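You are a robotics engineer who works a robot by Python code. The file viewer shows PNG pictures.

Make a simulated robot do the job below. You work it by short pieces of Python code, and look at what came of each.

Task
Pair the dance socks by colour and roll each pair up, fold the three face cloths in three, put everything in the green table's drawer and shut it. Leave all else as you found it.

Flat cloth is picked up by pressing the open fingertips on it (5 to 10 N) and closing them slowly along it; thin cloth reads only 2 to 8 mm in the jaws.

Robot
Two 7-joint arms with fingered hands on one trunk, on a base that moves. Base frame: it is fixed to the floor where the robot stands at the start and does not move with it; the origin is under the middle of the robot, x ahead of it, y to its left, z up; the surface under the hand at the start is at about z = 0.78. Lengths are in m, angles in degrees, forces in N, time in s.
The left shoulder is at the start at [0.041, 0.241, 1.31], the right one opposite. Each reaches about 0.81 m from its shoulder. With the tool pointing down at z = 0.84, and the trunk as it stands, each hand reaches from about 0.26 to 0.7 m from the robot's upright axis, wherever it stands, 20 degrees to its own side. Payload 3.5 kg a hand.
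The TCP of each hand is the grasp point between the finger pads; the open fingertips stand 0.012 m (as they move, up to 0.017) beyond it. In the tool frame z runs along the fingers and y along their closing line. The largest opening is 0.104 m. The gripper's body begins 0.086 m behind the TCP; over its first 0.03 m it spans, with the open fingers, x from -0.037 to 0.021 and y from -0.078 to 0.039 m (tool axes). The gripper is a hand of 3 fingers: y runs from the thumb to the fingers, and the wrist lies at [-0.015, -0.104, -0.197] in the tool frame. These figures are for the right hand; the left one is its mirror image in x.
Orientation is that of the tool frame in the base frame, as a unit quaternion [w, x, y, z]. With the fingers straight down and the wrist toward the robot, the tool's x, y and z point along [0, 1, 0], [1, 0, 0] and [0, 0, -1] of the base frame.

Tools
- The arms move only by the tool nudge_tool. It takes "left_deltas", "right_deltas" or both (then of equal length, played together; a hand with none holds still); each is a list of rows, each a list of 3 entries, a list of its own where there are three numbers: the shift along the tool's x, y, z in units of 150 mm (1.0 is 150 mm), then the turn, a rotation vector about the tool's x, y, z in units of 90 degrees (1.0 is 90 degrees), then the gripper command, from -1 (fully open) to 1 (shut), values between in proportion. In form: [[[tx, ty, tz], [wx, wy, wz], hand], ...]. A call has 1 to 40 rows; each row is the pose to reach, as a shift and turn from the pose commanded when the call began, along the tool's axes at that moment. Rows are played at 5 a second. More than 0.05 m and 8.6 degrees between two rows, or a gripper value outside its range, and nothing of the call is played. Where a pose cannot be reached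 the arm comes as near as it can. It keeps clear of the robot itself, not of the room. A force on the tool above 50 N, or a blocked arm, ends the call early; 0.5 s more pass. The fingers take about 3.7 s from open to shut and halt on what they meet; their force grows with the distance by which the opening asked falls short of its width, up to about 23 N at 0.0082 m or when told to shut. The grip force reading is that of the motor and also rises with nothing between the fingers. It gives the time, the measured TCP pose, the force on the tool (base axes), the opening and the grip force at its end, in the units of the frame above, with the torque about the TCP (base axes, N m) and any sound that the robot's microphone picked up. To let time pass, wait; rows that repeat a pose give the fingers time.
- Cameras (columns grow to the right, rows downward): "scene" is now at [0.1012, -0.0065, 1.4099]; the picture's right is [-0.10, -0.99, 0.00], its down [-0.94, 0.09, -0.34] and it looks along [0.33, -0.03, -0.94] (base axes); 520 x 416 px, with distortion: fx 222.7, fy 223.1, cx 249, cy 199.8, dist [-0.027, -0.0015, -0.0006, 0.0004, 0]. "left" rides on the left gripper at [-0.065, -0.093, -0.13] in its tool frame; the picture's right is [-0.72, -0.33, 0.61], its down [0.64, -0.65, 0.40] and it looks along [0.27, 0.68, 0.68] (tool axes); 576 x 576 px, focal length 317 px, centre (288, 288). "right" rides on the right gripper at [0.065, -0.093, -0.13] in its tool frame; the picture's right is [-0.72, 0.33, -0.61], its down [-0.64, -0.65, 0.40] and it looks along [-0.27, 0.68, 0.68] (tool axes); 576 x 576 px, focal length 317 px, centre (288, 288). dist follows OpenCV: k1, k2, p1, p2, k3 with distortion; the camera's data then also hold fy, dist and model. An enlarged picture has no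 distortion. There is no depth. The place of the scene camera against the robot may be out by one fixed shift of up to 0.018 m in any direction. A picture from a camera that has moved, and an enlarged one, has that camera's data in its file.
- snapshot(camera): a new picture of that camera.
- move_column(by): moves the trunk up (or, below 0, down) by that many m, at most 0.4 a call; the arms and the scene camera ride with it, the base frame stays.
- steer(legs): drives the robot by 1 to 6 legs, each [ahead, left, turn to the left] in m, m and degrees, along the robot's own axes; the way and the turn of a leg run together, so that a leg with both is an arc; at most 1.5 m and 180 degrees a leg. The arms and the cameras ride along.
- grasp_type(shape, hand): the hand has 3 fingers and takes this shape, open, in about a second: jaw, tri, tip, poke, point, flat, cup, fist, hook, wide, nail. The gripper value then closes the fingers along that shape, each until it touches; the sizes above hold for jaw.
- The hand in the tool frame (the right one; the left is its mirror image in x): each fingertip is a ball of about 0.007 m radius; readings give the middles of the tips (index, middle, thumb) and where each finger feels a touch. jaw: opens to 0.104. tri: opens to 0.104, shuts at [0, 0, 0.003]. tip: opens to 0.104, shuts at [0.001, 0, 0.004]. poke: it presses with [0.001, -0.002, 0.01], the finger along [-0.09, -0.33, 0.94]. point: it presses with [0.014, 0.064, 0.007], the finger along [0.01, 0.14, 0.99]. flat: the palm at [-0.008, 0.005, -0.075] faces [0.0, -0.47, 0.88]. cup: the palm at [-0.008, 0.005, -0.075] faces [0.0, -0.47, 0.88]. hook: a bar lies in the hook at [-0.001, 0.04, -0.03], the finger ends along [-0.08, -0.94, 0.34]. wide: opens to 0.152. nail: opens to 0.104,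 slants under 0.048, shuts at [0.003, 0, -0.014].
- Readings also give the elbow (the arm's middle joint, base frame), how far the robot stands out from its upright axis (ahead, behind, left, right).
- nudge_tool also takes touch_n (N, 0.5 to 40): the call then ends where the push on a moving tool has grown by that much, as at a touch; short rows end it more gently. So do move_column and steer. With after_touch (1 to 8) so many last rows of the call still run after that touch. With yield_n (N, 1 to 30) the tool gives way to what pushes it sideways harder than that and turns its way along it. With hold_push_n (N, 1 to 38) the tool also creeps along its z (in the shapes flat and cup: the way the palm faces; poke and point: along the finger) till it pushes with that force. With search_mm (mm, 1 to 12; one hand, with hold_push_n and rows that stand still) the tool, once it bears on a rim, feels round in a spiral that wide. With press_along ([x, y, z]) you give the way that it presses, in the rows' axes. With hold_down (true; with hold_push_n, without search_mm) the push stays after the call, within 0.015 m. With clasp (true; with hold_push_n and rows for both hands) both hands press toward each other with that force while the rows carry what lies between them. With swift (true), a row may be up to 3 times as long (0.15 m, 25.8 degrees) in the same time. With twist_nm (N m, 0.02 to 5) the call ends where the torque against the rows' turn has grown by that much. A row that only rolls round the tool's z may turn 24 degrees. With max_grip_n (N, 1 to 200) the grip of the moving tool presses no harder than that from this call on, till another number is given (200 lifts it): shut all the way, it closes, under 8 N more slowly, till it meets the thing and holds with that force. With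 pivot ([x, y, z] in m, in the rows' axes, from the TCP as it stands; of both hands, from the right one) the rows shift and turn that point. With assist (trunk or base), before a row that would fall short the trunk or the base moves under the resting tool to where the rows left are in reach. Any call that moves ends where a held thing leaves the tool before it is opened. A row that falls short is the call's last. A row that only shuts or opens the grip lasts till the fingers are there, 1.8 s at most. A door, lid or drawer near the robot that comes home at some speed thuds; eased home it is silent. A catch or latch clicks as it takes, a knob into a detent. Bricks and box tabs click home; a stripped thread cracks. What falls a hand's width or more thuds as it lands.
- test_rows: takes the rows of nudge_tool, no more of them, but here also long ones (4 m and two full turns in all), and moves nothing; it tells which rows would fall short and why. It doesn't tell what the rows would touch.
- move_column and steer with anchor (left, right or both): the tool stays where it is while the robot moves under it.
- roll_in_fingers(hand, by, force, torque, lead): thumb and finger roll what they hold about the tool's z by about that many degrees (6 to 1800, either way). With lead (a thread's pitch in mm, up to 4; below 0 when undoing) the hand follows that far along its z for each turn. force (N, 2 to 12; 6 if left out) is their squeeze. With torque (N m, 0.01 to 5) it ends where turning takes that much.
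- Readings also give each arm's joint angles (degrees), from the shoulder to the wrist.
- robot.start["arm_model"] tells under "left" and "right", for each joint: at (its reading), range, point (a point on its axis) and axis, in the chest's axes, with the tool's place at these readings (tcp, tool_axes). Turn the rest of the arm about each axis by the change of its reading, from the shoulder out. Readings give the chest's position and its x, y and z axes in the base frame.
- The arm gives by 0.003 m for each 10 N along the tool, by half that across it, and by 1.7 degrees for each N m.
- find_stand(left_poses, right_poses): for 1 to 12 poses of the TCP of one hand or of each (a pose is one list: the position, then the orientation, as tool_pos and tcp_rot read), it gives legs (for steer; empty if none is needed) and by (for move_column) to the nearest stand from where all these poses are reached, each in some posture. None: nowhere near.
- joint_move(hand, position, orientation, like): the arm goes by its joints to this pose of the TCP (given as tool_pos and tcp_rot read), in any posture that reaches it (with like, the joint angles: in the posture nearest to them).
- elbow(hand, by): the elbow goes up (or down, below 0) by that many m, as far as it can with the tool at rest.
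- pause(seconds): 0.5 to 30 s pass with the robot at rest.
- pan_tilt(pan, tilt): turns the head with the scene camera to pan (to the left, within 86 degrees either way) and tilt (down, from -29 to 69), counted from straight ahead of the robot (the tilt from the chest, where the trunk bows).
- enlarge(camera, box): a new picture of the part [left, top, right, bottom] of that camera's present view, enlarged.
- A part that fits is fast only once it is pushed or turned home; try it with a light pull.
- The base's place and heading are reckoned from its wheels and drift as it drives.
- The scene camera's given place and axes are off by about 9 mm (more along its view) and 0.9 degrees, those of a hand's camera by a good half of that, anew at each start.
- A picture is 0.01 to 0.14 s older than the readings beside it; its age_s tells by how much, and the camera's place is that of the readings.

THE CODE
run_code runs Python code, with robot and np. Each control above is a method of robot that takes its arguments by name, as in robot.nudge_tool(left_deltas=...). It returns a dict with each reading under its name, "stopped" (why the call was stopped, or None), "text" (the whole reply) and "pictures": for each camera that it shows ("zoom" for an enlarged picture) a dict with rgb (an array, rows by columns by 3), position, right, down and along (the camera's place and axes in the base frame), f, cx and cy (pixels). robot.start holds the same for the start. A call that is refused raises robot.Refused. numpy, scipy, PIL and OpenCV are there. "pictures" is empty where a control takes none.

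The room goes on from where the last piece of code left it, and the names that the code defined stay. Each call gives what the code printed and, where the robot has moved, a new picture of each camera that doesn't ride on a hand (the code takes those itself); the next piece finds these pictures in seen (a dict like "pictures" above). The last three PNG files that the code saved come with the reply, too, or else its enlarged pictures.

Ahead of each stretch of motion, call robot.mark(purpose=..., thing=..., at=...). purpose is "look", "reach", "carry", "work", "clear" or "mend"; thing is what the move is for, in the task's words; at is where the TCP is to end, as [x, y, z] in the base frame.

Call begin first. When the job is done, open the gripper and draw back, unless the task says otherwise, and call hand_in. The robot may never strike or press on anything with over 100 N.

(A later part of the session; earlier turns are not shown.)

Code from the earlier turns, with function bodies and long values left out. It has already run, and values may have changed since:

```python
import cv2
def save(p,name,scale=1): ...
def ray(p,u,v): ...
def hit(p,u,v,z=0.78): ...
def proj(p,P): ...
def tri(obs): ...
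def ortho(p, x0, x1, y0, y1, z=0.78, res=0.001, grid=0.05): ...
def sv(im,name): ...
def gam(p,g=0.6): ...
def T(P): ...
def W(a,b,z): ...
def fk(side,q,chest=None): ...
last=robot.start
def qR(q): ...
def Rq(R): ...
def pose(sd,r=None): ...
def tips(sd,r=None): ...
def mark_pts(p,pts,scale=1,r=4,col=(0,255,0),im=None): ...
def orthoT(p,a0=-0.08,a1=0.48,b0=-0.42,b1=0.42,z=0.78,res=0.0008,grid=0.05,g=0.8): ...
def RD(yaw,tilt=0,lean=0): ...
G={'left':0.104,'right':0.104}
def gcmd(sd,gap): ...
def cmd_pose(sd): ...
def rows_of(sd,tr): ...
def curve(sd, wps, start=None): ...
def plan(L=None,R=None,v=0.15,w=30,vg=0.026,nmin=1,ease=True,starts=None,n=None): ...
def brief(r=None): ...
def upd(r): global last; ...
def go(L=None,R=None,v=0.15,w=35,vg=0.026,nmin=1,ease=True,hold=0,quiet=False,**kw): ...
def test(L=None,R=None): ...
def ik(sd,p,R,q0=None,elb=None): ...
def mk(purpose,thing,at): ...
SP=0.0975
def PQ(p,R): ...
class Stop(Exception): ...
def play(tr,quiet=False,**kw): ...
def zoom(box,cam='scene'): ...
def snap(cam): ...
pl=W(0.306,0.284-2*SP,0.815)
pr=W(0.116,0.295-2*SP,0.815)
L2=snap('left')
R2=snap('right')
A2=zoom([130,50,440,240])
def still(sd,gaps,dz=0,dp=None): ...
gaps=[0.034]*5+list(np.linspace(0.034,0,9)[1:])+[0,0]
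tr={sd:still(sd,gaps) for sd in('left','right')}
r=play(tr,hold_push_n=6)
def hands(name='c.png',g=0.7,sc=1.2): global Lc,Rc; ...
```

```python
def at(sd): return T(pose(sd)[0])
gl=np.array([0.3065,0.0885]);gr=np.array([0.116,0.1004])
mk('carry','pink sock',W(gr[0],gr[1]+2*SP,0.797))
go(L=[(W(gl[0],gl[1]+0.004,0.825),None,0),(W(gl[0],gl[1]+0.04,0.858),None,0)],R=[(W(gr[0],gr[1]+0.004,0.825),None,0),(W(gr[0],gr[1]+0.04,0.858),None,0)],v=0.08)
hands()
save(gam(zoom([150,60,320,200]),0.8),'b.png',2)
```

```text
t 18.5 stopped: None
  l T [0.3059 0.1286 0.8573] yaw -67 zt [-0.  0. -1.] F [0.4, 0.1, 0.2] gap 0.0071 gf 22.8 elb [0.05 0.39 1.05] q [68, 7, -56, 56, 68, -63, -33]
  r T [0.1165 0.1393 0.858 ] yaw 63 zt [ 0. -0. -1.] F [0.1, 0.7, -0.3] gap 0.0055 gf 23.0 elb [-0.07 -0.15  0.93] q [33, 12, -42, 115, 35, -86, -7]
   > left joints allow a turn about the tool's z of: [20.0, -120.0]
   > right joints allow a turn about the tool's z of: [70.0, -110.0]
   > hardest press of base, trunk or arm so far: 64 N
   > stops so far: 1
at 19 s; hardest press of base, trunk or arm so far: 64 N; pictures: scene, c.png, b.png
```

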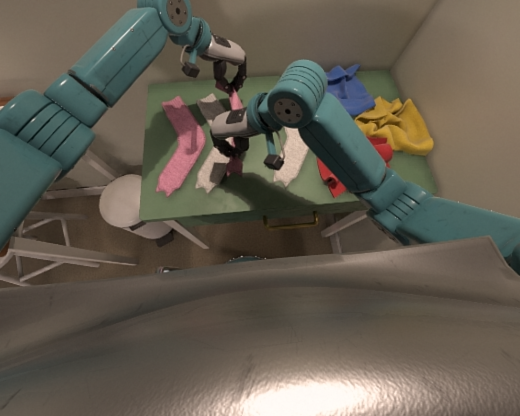

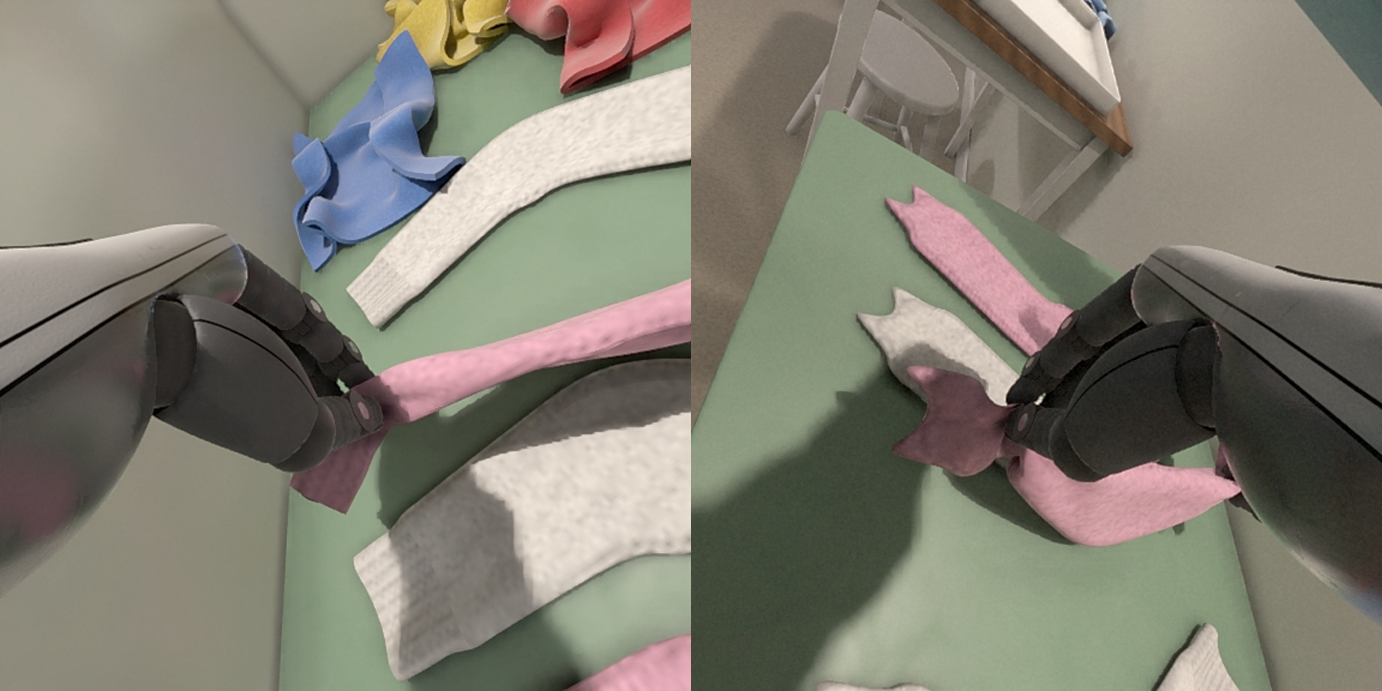

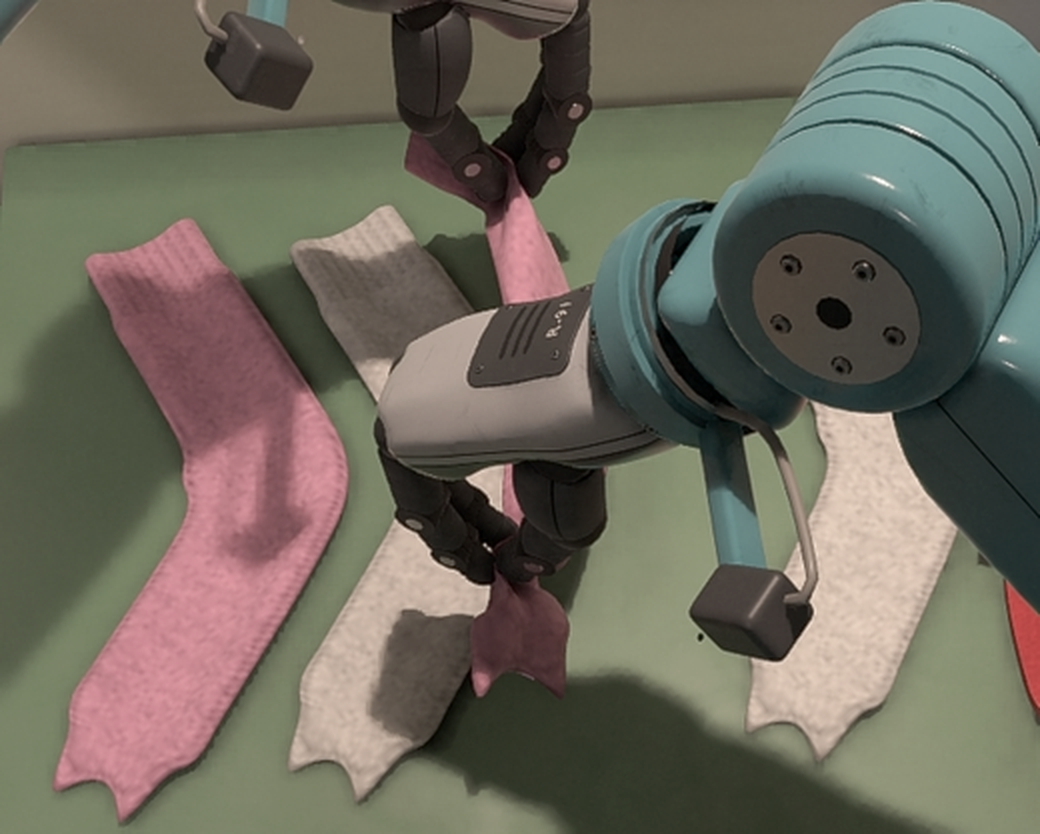

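```python
D=0.196
def both(lst): 
    return dict(L=[(W(gl[0]+da,gl[1]+db,z),None,g) for da,db,z,g in lst],R=[(W(gr[0]+da,gr[1]+db,z),None,g) for da,db,z,g in lst])
go(**both([(0,D-0.07,0.862,0),(0,D-0.03,0.84,0),(0,D-0.01,0.818,0),(0,D,0.7965,0)]),v=[0.12,0.08,0.05,0.04])
hands()
save(gam(zoom([120,60,290,200]),0.8),'b.png',2)
```

```text
t 22.3 stopped: None
  l T [0.3069 0.2845 0.7962] yaw -67 zt [-0.  0. -1.] F [-0.2, 0.1, 1.1] gap 0.0071 gf 22.7 elb [0.01 0.47 1.03] q [60, 22, -49, 55, 77, -63, -54]
  r T [0.115  0.2966 0.7966] yaw 63 zt [ 0.  0. -1.] F [0.1, 0.1, 0.4] gap 0.0055 gf 23.0 elb [-0.01 -0.07  0.97] q [50, -3, -72, 84, 32, -62, 13]
   > left joints allow a turn about the tool's z of: [20.0, -140.0]
   > right joints allow a turn about the tool's z of: [50.0, -70.0]
   > hardest press of base, trunk or arm so far: 64 N
   > stops so far: 1
at 22 s; hardest press of base, trunk or arm so far: 64 N; pictures: scene, c.png, b.png
```

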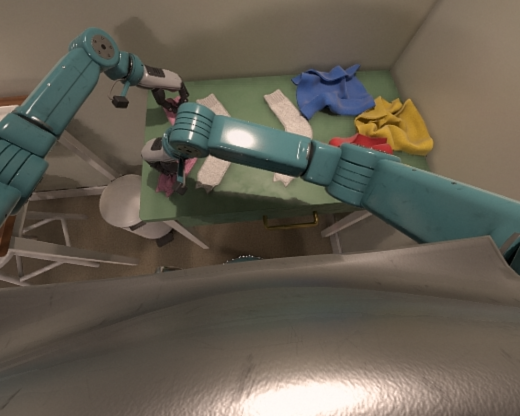

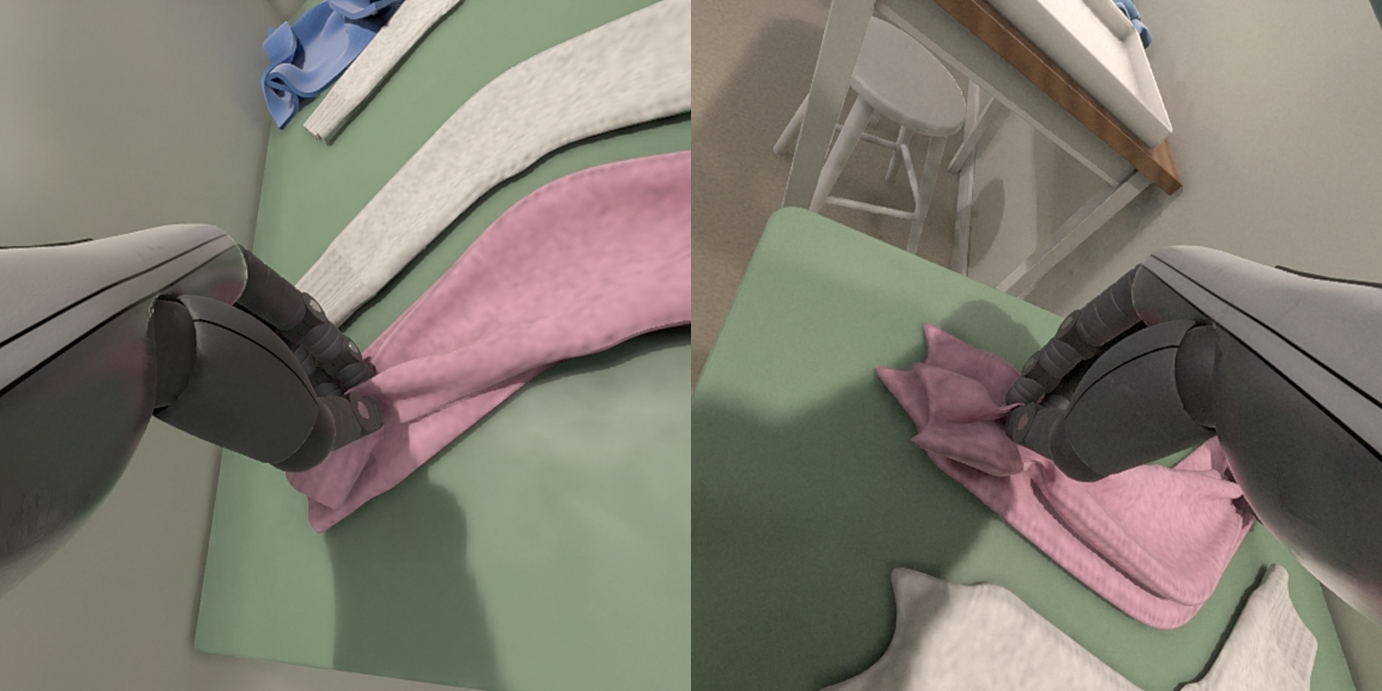

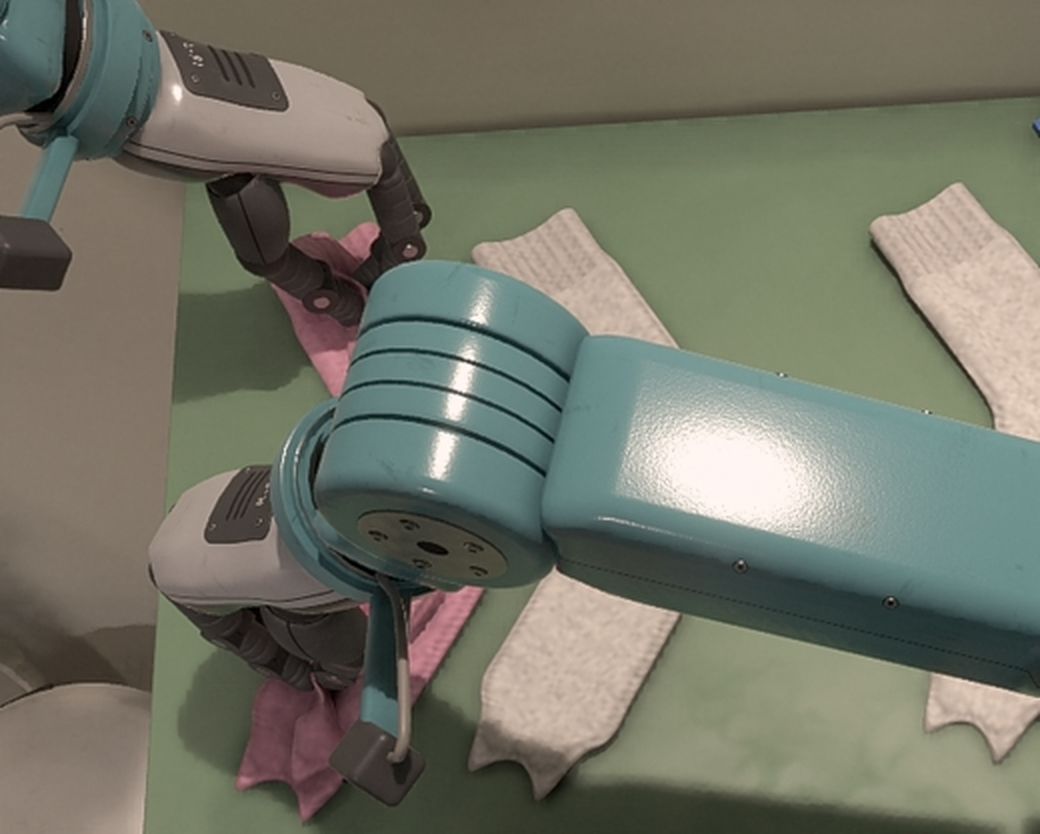

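```python
mk('clear','pink sock',W(gr[0],gr[1]+D,0.83))
go(**both([(0,D,0.7955,0.008),(0,D,0.7965,0.038),(0,D,0.805,0.04),(0,D-0.01,0.83,0.04)]),v=0.06,vg=0.022)
hands()
for a,yaw,tilt in[(0.30,-55,0),(0.29,-55,0),(0.29,-50,0),(0.29,-60,8),(0.28,-60,0)]:
    b=0.284-3*SP-(0.306-a)*0.42
    print(a,yaw,tilt,[np.round(x,2) for x in ik('left',W(a,b,0.792),RD(yaw,tilt))])
    test(L=[(W(a,b,0.792),RD(yaw,tilt),0.034)])
```

```text
t 26.2 stopped: None
  l T [0.3061 0.275  0.8303] yaw -67 zt [-0.    0.01 -1.  ] F [0.3, 0.6, 0.6] gap 0.0403 gf 0.1 elb [0.02 0.47 1.03] q [62, 23, -49, 62, 76, -66, -47]
  r T [0.116  0.2869 0.8293] yaw 63 zt [ 0.  0. -1.] F [-0.3, 0.3, -0.5] gap 0.0395 gf 0.1 elb [ 0.01 -0.08  0.99] q [57, 0, -75, 90, 36, -65, 18]
   > left joints allow a turn about the tool's z of: [30.0, -140.0]
   > right joints allow a turn about the tool's z of: [60.0, -80.0]
   > hardest press of base, trunk or arm so far: 64 N
   > stops so far: 1
0.3 -55 0 [array([ 73.86, -23.  , -81.71,  13.94,  82.96, -37.04, -26.01]), np.float64(0.0), np.float64(1.0), array([0.02, 0.23, 1.08]), array([0.25, 0.09, 0.99])]
left hand would fall short: row 1 (row 1: the arm would meet the other arm; short by 0.036 m and 2.0 degrees; the last pose is in reach with the trunk moved by -0.1 m; with assist the robot looks for a place from which the rows are in reach)
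left fingertips at the last pose, as now bent (base frame): [[0.586, -0.155, 0.789], [0.601, -0.148, 0.789], [0.569, -0.103, 0.79]]
0.29 -55 0 [array([ 72.64, -23.  , -76.16,  15.91,  74.97, -38.63, -23.49]), np.float64(0.0), np.float64(0.22), array([0.02, 0.23, 1.08]), array([0.24, 0.08, 0.99])]
left hand would fall short: row 1 (row 1: the arm would meet the other arm; short by 0.024 m and 1.0 degrees; the last pose is in reach with the trunk moved by -0.1 m; with assist the robot looks for a place from which the rows are in reach)
left fingertips at the last pose, as now bent (base frame): [[0.575, -0.157, 0.789], [0.591, -0.15, 0.789], [0.558, -0.106, 0.79]]
0.29 -50 0 [array([ 68.5 , -21.51, -62.32,  22.93,  51.77, -41.81, -11.87]), np.float64(0.0), np.float64(0.01), array([0.02, 0.24, 1.07]), array([0.23, 0.07, 0.99])]
left hand would fall short: row 1 (row 1: the arm would meet the other arm; short by 0.024 m and 1.0 degrees; the last pose is in reach with the trunk moved by -0.1 m; with assist the robot looks for a place from which the rows are in reach)
left fingertips at the last pose, as now bent (base frame): [[0.578, -0.157, 0.789], [0.592, -0.148, 0.789], [0.556, -0.107, 0.79]]
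0.29 -60 8 [array([ 63.46, -15.15, -57.21,  32.34,  59.29, -39.41, -30.04]), np.float64(0.0), np.float64(0.0), array([0.02, 0.27, 1.04]), array([0.24, 0.11, 0.97])]
left hand would fall short: row 1 (row 1: the arm would meet the other arm; short by 0.012 m and 0.0 degrees; the last pose is in reach with the trunk moved by -0.1 m; with assist the robot looks for a place from which the rows are in reach)
left fingertips at the last pose, as now bent (base frame): [[0.573, -0.158, 0.793], [0.589, -0.152, 0.793], [0.56, -0.106, 0.786]]
0.28 -60 0 [array([ 71.55, -23.  , -70.06,  16.71,  72.37, -41.13, -30.33]), np.float64(0.0), np.float64(0.1), array([0.02, 0.23, 1.08]), array([0.24, 0.08, 0.99])]
left hand would fall short: row 1 (row 1: the arm would meet the other arm; short by 0.025 m and 1.0 degrees; the last pose is in reach with the trunk moved by -0.1 m; with assist the robot looks for a place from which the rows are in reach)
left fingertips at the last pose, as now bent (base frame): [[0.562, -0.16, 0.789], [0.578, -0.154, 0.789], [0.55, -0.107, 0.79]]
at 26 s; hardest press of base, trunk or arm so far: 64 N; pictures: scene, c.png
```

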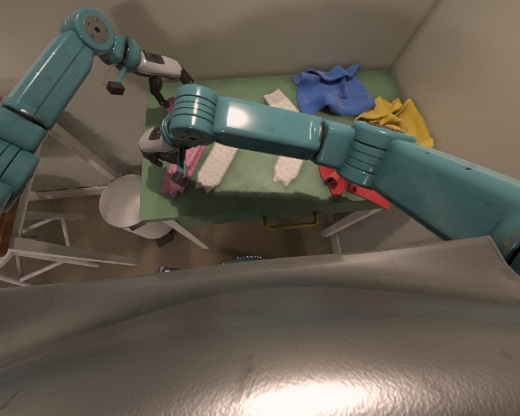

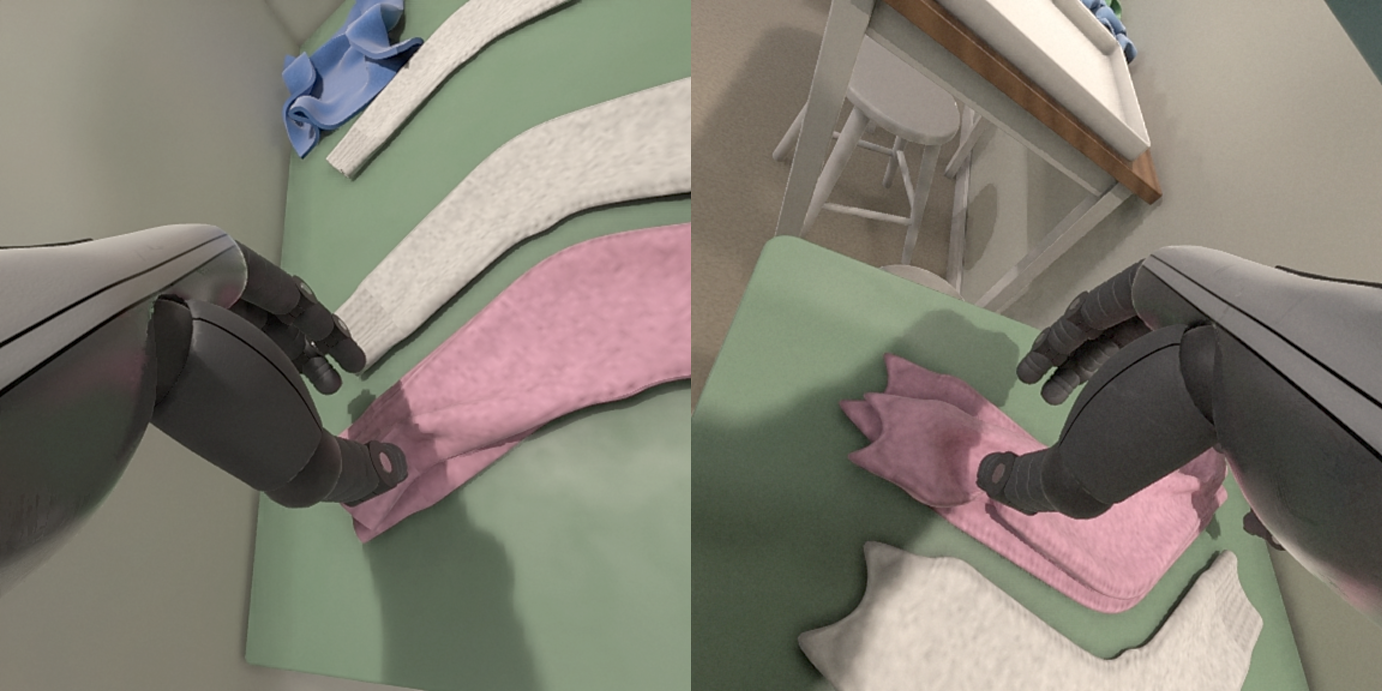

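```python
for a,yaw,tilt in[(0.29,-50,0),(0.285,-45,0),(0.29,-50,5),(0.295,-55,8)]:
    b=0.284-3*SP-(0.306-a)*0.42
    print(a,yaw,tilt)
    test(L=[(W(a,b+0.1,0.83),RD(yaw,tilt),0.034),(W(a,b,0.792),RD(yaw,tilt),0.034)],R=[(W(0.116,0.1,0.83),RD(63),0.034),(W(0.116,0.003,0.792),RD(63),0.034)])
```

```text
0.29 -50 0
every row is in reach
left fingertips at the last pose, as now bent (base frame): [[0.578, -0.157, 0.789], [0.592, -0.148, 0.789], [0.556, -0.107, 0.79]]
right fingertips at the last pose, as now bent (base frame): [[0.412, -0.057, 0.789], [0.426, -0.066, 0.789], [0.383, -0.103, 0.79]]
0.285 -45 0
every row is in reach
left fingertips at the last pose, as now bent (base frame): [[0.575, -0.157, 0.789], [0.589, -0.147, 0.789], [0.549, -0.109, 0.79]]
right fingertips at the last pose, as now bent (base frame): [[0.412, -0.057, 0.789], [0.426, -0.066, 0.789], [0.383, -0.103, 0.79]]
0.29 -50 5
every row is in reach
left fingertips at the last pose, as now bent (base frame): [[0.578, -0.157, 0.791], [0.592, -0.148, 0.791], [0.556, -0.107, 0.787]]
right fingertips at the last pose, as now bent (base frame): [[0.412, -0.057, 0.789], [0.426, -0.066, 0.789], [0.383, -0.103, 0.79]]
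0.295 -55 8
every row is in reach
left fingertips at the last pose, as now bent (base frame): [[0.581, -0.156, 0.793], [0.596, -0.149, 0.793], [0.564, -0.105, 0.786]]
right fingertips at the last pose, as now bent (base frame): [[0.412, -0.057, 0.789], [0.426, -0.066, 0.789], [0.383, -0.103, 0.79]]
at 26 s; hardest press of base, trunk or arm so far: 64 N; pictures: scene
```

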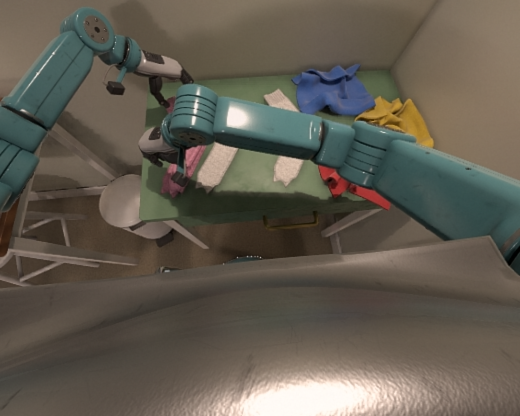

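```python
gl=np.array([0.292,-0.014]);gr=np.array([0.116,0.003])
mk('reach','white sock',W(gr[0],gr[1],0.792))
go(L=[(W(0.30,0.14,0.842),RD(-58),0.03),(W(gl[0],gl[1]+0.012,0.82),RD(-51),0.026),(W(gl[0],gl[1],0.797),RD(-51),0.026)],
   R=[(W(0.116,0.15,0.842),None,0.03),(W(gr[0],gr[1]+0.012,0.82),None,0.026),(W(gr[0],gr[1],0.797),None,0.026)],v=[0.2,0.18,0.06])
hands()
A=zoom([120,60,320,210]);sv(orthoT(A,0,0.45,-0.15,0.40,z=0.785,res=0.0005),'o.png')
```

```text
t 28.9 stopped: None
  l T [ 0.2934 -0.0138  0.7976] yaw -51 zt [-0. -0. -1.] F [0.0, 0.1, 0.1] gap 0.0277 gf 0.1 elb [0.03 0.24 1.08] q [73, -21, -76, 20, 68, -40, -14]
  r T [0.1163 0.0027 0.7986] yaw 63 zt [-0.  0. -1.] F [0.1, 0.1, -0.3] gap 0.0273 gf 0.0 elb [-0.08 -0.33  1.03] q [48, 51, -68, 116, 57, -49, -3]
   > left joints allow a turn about the tool's z of: [0.0, 0.0]
   > right joints allow a turn about the tool's z of: [120.0, -100.0]
   > hardest press of base, trunk or arm so far: 64 N
   > stops so far: 1
at 29 s; hardest press of base, trunk or arm so far: 64 N; pictures: scene, c.png, o.png
```

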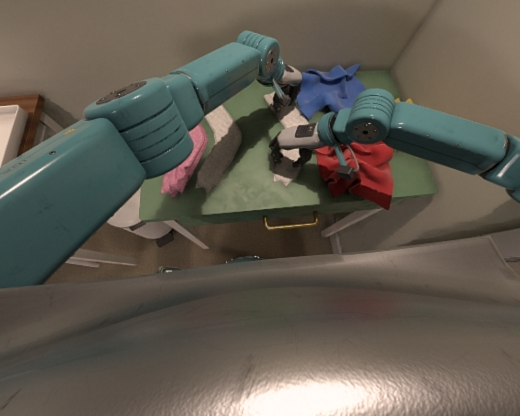

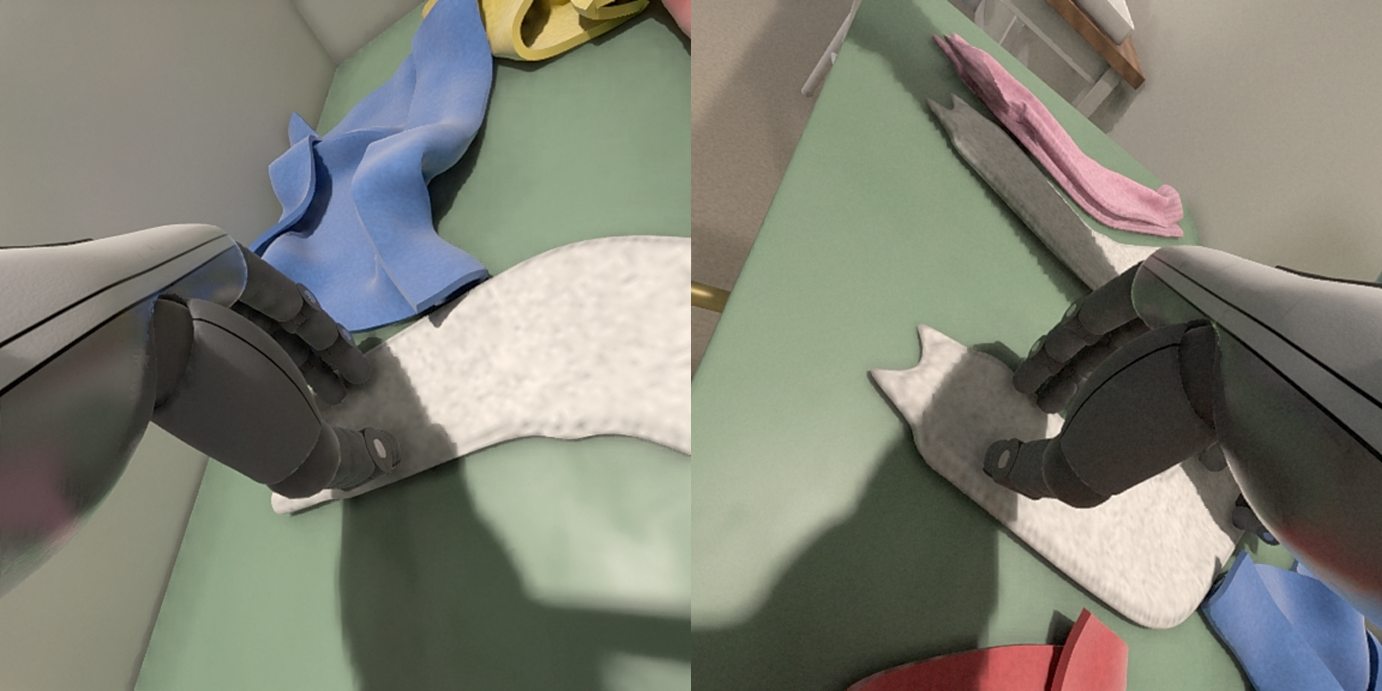

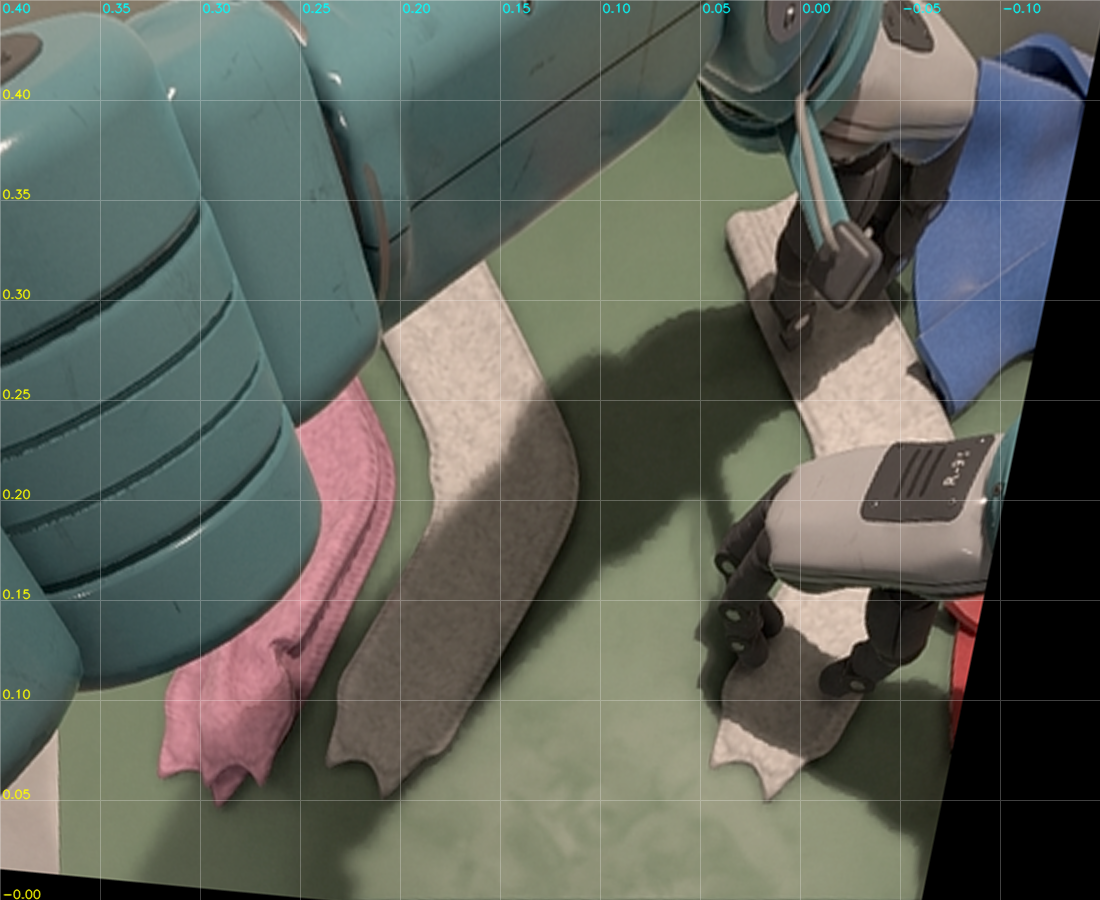

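```python
print(last['stands out'])
r=upd(robot.elbow(hand='right',by=-0.11));brief();print(last['stands out'])
if r.get('stopped'): raise Stop(r['stopped'])
def pinch(sides,F=6,pre=4,dz=-0.004,step=0.005):
    g0=max(G[sd] for sd in sides);n=int(np.ceil(g0/step))
    tr={sd:still(sd,[G[sd]]*pre+list(np.linspace(G[sd],0,n+1)[1:])+[0],dz) for sd in sides}
    return play(tr,hold_push_n=F)
r=pinch(('left','right'))
hands()
```

```text
[0.64, 0.24, 0.31, 0.53]
t 30.5 stopped: None
  l T [ 0.2935 -0.0142  0.7975] yaw -51 zt [-0. -0. -1.] F [-0.3, 0.3, 0.7] gap 0.0277 gf 0.0 elb [0.02 0.23 1.08] q [73, -22, -76, 19, 69, -39, -15]
  r T [0.1169 0.0028 0.7984] yaw 63 zt [ 0.  0. -1.] F [0.4, -0.5, -0.4] gap 0.0273 gf 0.1 elb [-0.15 -0.23  0.92] q [17, 27, -23, 115, 48, -78, -28]
   > hardest press of base, trunk or arm so far: 64 N
   > stops so far: 1
[0.64, 0.24, 0.31, 0.44]
t 34.4 stopped: None
  l T [ 0.2928 -0.0149  0.792 ] yaw -51 zt [ 0.   -0.01 -1.  ] F [-1.4, 1.2, 8.3] gap 0.0046 gf 22.6 elb [0.02 0.22 1.08] q [72, -25, -74, 13, 71, -37, -20]
  r T [0.1171 0.0031 0.7913] yaw 63 zt [ 0.    0.01 -1.  ] F [0.9, 0.1, 6.4] gap 0.0053 gf 23.0 elb [-0.15 -0.23  0.92] q [16, 27, -24, 114, 48, -76, -29]
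   > left_mean force: [-0.03, 0.07, 5.82]
   > right_mean force: [0.23, 0.11, 5.81]
   > left joints allow a turn about the tool's z of: [0.0, 0.0]
   > right joints allow a turn about the tool's z of: [70.0, -100.0]
   > hardest press of base, trunk or arm so far: 64 N
   > stops so far: 1
at 35 s; hardest press of base, trunk or arm so far: 64 N; pictures: scene, c.png
```

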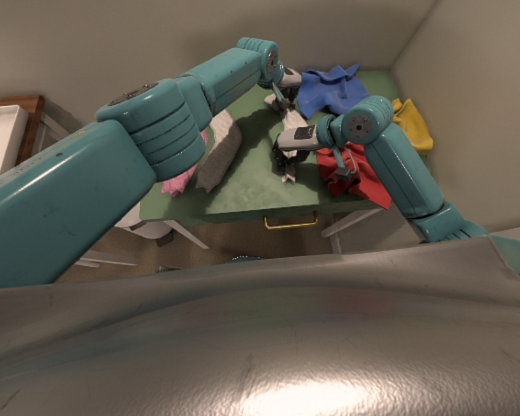

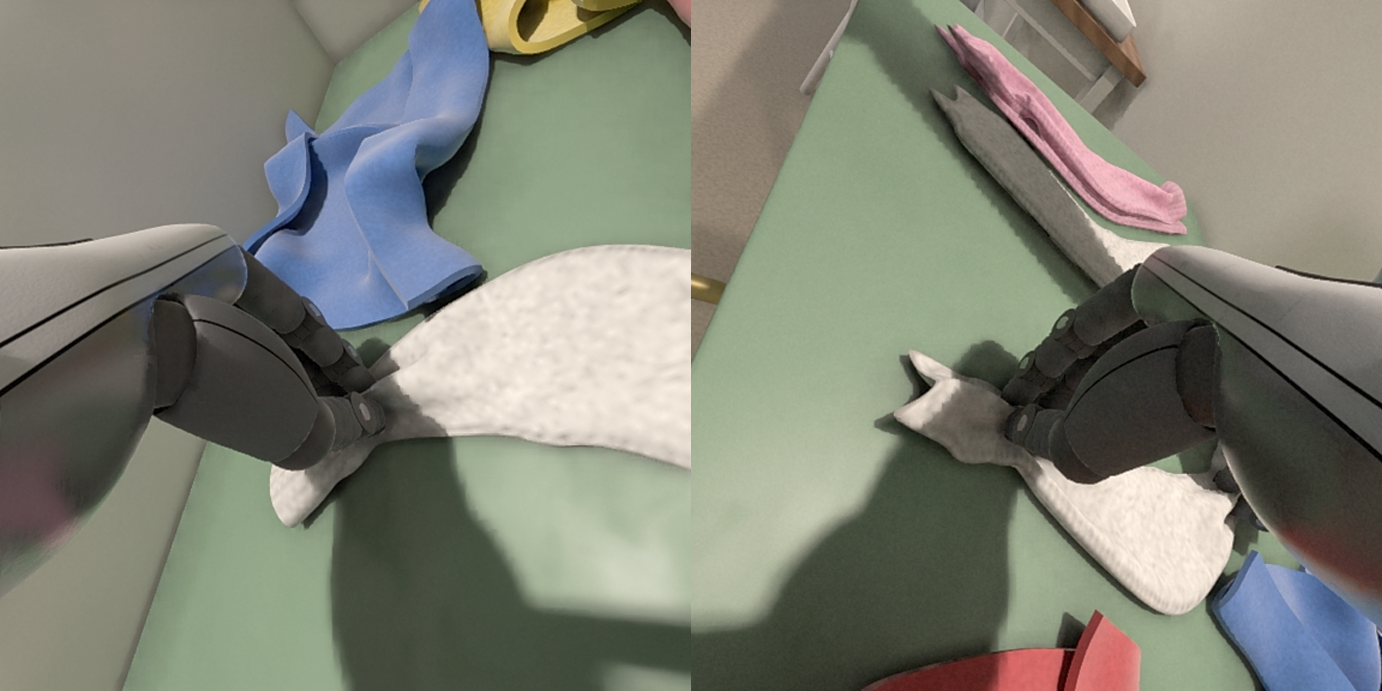

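```python
D=0.194
gl=np.array([0.293,-0.0145]);gr=np.array([0.1165,0.003])
mk('carry','white sock',W(gr[0],gr[1]+D,0.797))
go(**both([(0,0.02,0.812,0),(0,0.06,0.85,0),(0,D-0.07,0.858,0),(0,D-0.03,0.84,0),(0,D-0.01,0.818,0),(0,D,0.7975,0)]),v=[0.06,0.1,0.12,0.08,0.05,0.04])
hands()
A=zoom([120,60,320,210]);sv(orthoT(A,0,0.45,-0.15,0.40,z=0.785,res=0.0005),'o.png')
```

```text
t 38.6 stopped: None
  l T [0.2933 0.1799 0.7982] yaw -51 zt [ 0.   -0.01 -1.  ] F [-0.2, 0.0, 1.9] gap 0.0013 gf 23.1 elb [0.04 0.46 1.06] q [71, 21, -82, 69, 70, -42, -4]
  r T [0.1161 0.1969 0.7962] yaw 63 zt [ 0.  0. -1.] F [-0.4, -0.2, -0.1] gap 0.0042 gf 23.2 elb [-0.07 -0.13  0.92] q [34, 8, -53, 101, 30, -72, -4]
   > left joints allow a turn about the tool's z of: [40.0, -120.0]
   > right joints allow a turn about the tool's z of: [50.0, -90.0]
   > hardest press of base, trunk or arm so far: 64 N
   > stops so far: 1
at 39 s; hardest press of base, trunk or arm so far: 64 N; pictures: scene, c.png, o.png
```

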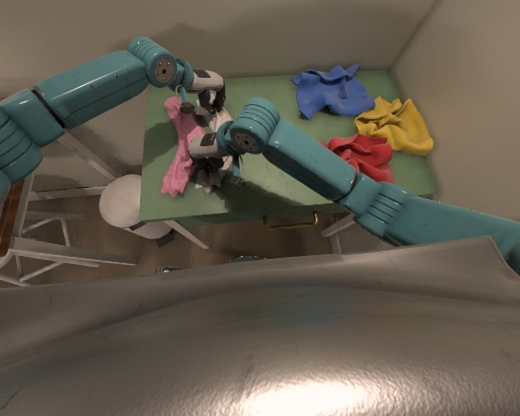

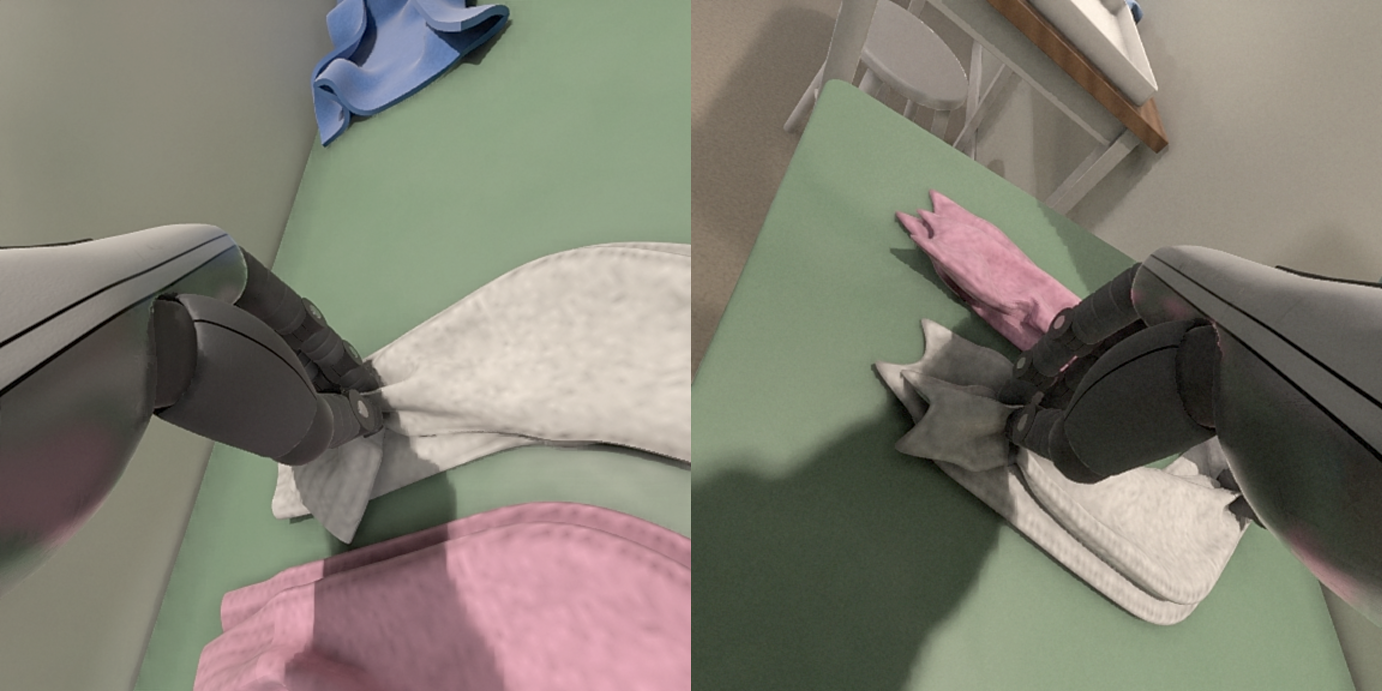

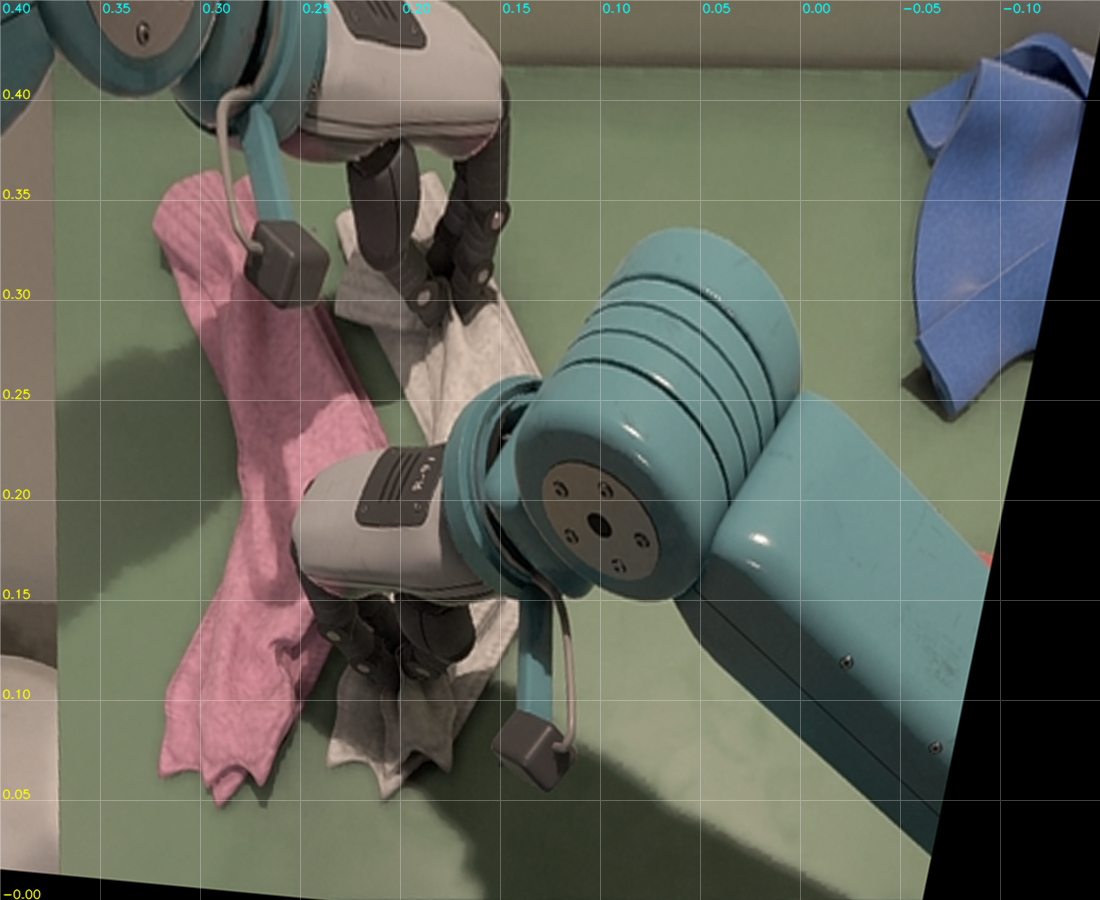

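```python
mk('clear','white sock',W(gr[0],gr[1]+D,0.83))
pl=lambda z,da=0,db=0:W(gl[0]+da,gl[1]+D+db,z)
pr=lambda z,da=0,db=0:W(gr[0]+da,gr[1]+D+db,z)
go(L=[(pl(0.7975,0.002),RD(-66),0),(pl(0.7975,0.002),None,0.032),(pl(0.825,0.002),None,0.034)],R=[(pr(0.7965,-0.001,0.002),RD(53),0),(pr(0.7965,-0.001,0.002),None,0.032),(pr(0.825,-0.001,0.002),None,0.034)],v=0.05,vg=0.022)
hands()
A=zoom([120,60,320,210]);sv(orthoT(A,0,0.45,-0.15,0.40,z=0.785,res=0.0005),'o.png')
```

```text
t 43.9 stopped: None
  l T [0.2948 0.1796 0.8241] yaw -66 zt [ 0.  0. -1.] F [-0.2, -0.1, 0.2] gap 0.0336 gf 0.1 elb [0.05 0.45 1.07] q [73, 20, -77, 64, 85, -49, -31]
  r T [0.1153 0.1983 0.8248] yaw 53 zt [ 0.  0. -1.] F [0.4, 0.3, -0.3] gap 0.0342 gf 0.0 elb [-0.08 -0.11  0.92] q [33, 6, -52, 107, 21, -79, 6]
   > left joints allow a turn about the tool's z of: [30.0, -140.0]
   > right joints allow a turn about the tool's z of: [40.0, -120.0]
   > hardest press of base, trunk or arm so far: 64 N
   > stops so far: 1
at 44 s; hardest press of base, trunk or arm so far: 64 N; pictures: scene, c.png, o.png
```

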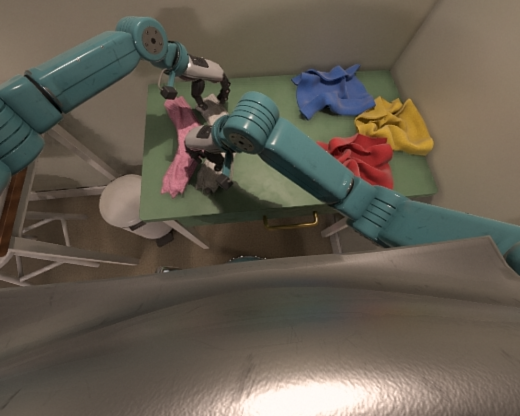

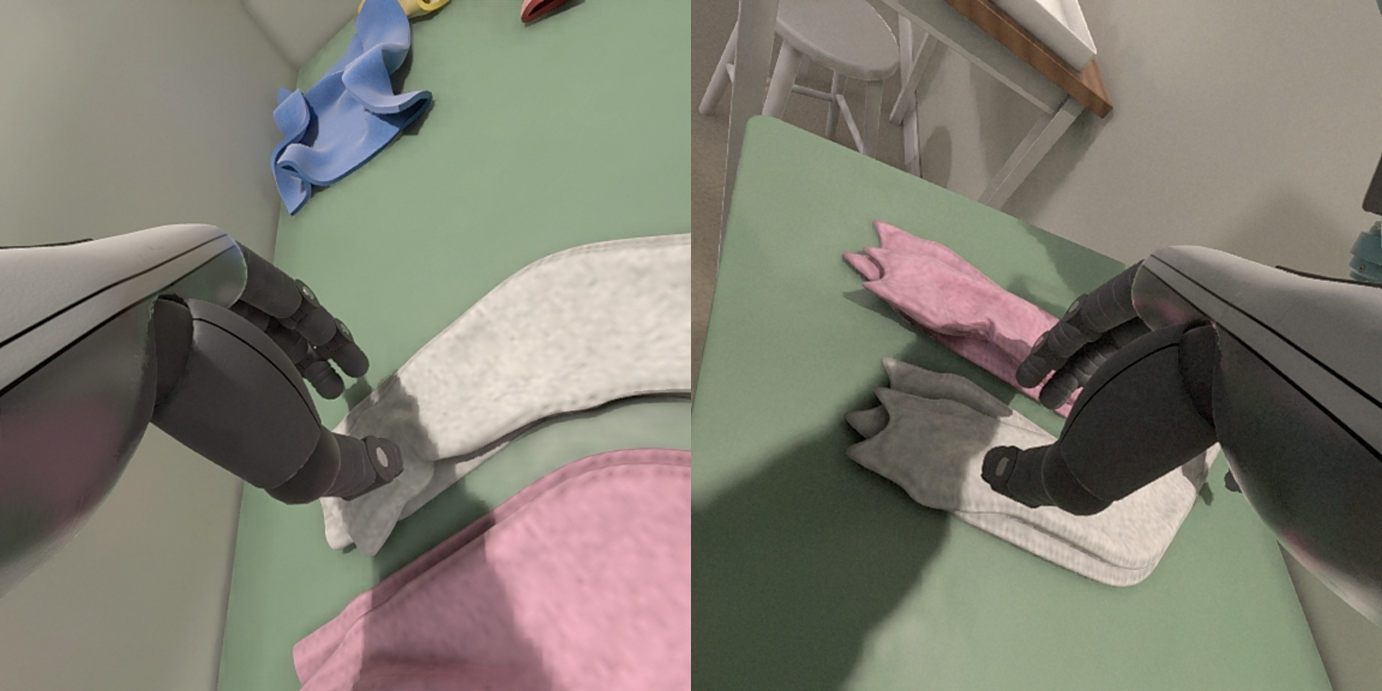

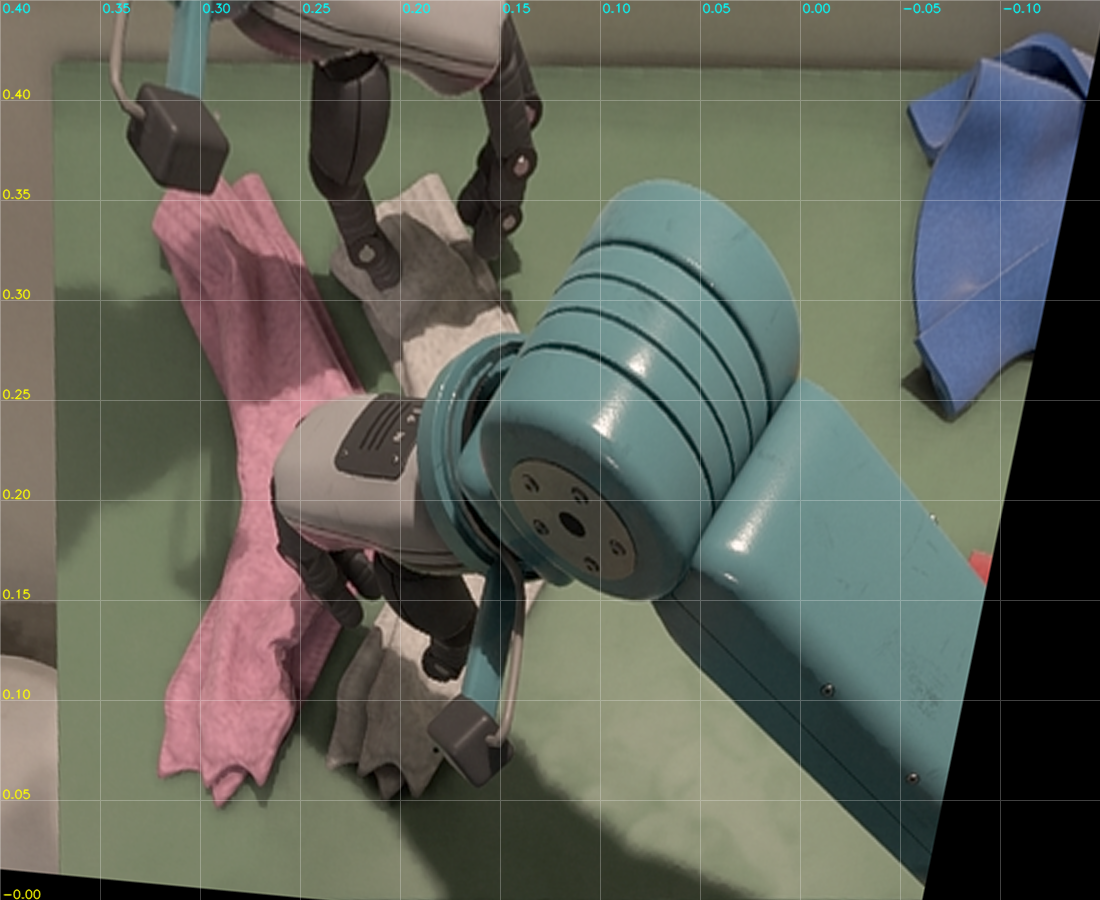

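```python
def chain(sd,wps,q0=None):
    q=q0
    for p,R in wps:
        q,e,ea_,el,wr=ik(sd,p,R,q);print('  ',T(p).round(3),np.round(q).astype(int),'err %.3f %.1f'%(e,ea_),'elb',el.round(2),'wr',wr.round(2))
for name,b0 in(('white',0.215),('pink',0.30)):
    print(name)
    wps=[(W(0.15,b0,0.85),RD(-35,0)),(W(0.07,b0,0.795),RD(-27,30)),(W(0.09,b0-0.01,0.83),RD(-27,-10)),(W(0.14,b0-0.035,0.805),RD(-27,-55)),(W(0.14,b0-0.035,0.8),RD(-10,30)),(W(0.24,b0-0.05,0.815),RD(15,-55)),(W(0.22,b0-0.05,0.8),RD(23,30)),(W(0.34,b0-0.01,0.815),RD(23,-55))]
    chain('left',wps)
    test(L=[(p,R,0.03) for p,R in wps],R=[(W(0.14,-0.03,0.87),RD(30),0.03)]*len(wps))
```

```text
white
   [0.15  0.215 0.85 ] [ 49  38 -63 121  33 -71  36] err 0.000 0.0 elb [-0.05  0.54  1.01] wr [0.07 0.29 1.05]
   [0.07  0.215 0.795] [  6  43 -58 127 -38 -42  66] err 0.000 0.0 elb [-0.22  0.56  0.95] wr [-0.09  0.31  0.91]
   [0.09  0.205 0.83 ] [ 37  27 -56 125  25 -93  39] err 0.000 0.0 elb [-0.07  0.49  0.95] wr [0.04 0.25 1.04]
   [0.14  0.18  0.805] [  59   -5  -53   54   41 -110   17] err 0.000 0.0 elb [0.02 0.33 1.02] wr [0.24 0.15 1.  ]
   [0.14 0.18 0.8 ] [ 24  28 -70 117 -38 -67  74] err 0.000 0.0 elb [-0.14  0.49  0.92] wr [-0.04  0.23  0.92]
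   [0.24  0.165 0.815] [ 75 -14 -20  11  23 -91  33] err 0.010 3.4 elb [0.06 0.29 1.1 ] wr [0.31 0.21 1.02]
   [0.22  0.165 0.8  ] [ 35   3 -69  87 -41 -93  86] err 0.000 0.0 elb [-0.08  0.36  0.92] wr [0.04 0.1  0.92]
   [0.34  0.205 0.815] [ 78  -8 -25  11  31 -81  37] err 0.045 14.1 elb [0.07 0.32 1.11] wr [0.33 0.27 1.04]
left hand would fall short: row 6, 8 (row 6: the arm is stretched; short by 0.008 m and 5.0 degrees; the last pose is in reach with the trunk moved by -0.2 m; with assist the robot looks for a place from which the rows are in reach)
left fingertips at the last pose, as now bent (base frame): [[0.668, 0.075, 0.793], [0.664, 0.091, 0.793], [0.64, 0.075, 0.834]]
right fingertips at the last pose, as now bent (base frame): [[0.439, -0.103, 0.866], [0.443, -0.119, 0.866], [0.395, -0.125, 0.867]]
pink
   [0.15 0.3  0.85] [ 49  55 -62 123  43 -59  30] err 0.000 0.0 elb [-0.08  0.6   1.05] wr [0.07 0.37 1.05]
   [0.07  0.3   0.795] [-23  37 -18 128   0 -20  21] err 0.000 0.0 elb [-0.33  0.55  0.96] wr [-0.09  0.4   0.91]
   [0.09 0.29 0.83] [ 18  30 -29 130  27 -93  18] err 0.000 0.0 elb [-0.15  0.51  0.93] wr [0.04 0.33 1.04]
   [0.14  0.265 0.805] [  54    7  -46   67   39 -115   12] err 0.000 0.0 elb [0.01 0.39 0.99] wr [0.24 0.23 1.  ]
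   [0.14  0.265 0.8  ] [-14   7 -17 123 -14 -34  14] err 0.000 0.0 elb [-0.31  0.4   0.9 ] wr [-0.04  0.31  0.92]
   [0.24  0.25  0.815] [ 75  -8  -1  12   4 -95  23] err 0.003 0.9 elb [0.06 0.33 1.1 ] wr [0.33 0.29 1.02]
   [0.22 0.25 0.8 ] [ 18   8 -47 100 -50 -77  73] err 0.000 0.0 elb [-0.15  0.39  0.89] wr [0.04 0.19 0.92]
   [0.34  0.29  0.815] [ 78  -2  -4  11  10 -84  27] err 0.040 12.9 elb [0.07 0.36 1.11] wr [0.34 0.35 1.04]
left hand would fall short: row 8 (row 8: the arm is stretched; short by 0.029 m and 21.0 degrees; the last pose is in reach with the trunk moved by -0.2 m; with assist the robot looks for a place from which the rows are in reach)
left fingertips at the last pose, as now bent (base frame): [[0.683, 0.158, 0.794], [0.68, 0.175, 0.794], [0.655, 0.159, 0.834]]
right fingertips at the last pose, as now bent (base frame): [[0.439, -0.103, 0.866], [0.443, -0.119, 0.866], [0.395, -0.125, 0.867]]
at 44 s; hardest press of base, trunk or arm so far: 64 N; pictures: scene
```

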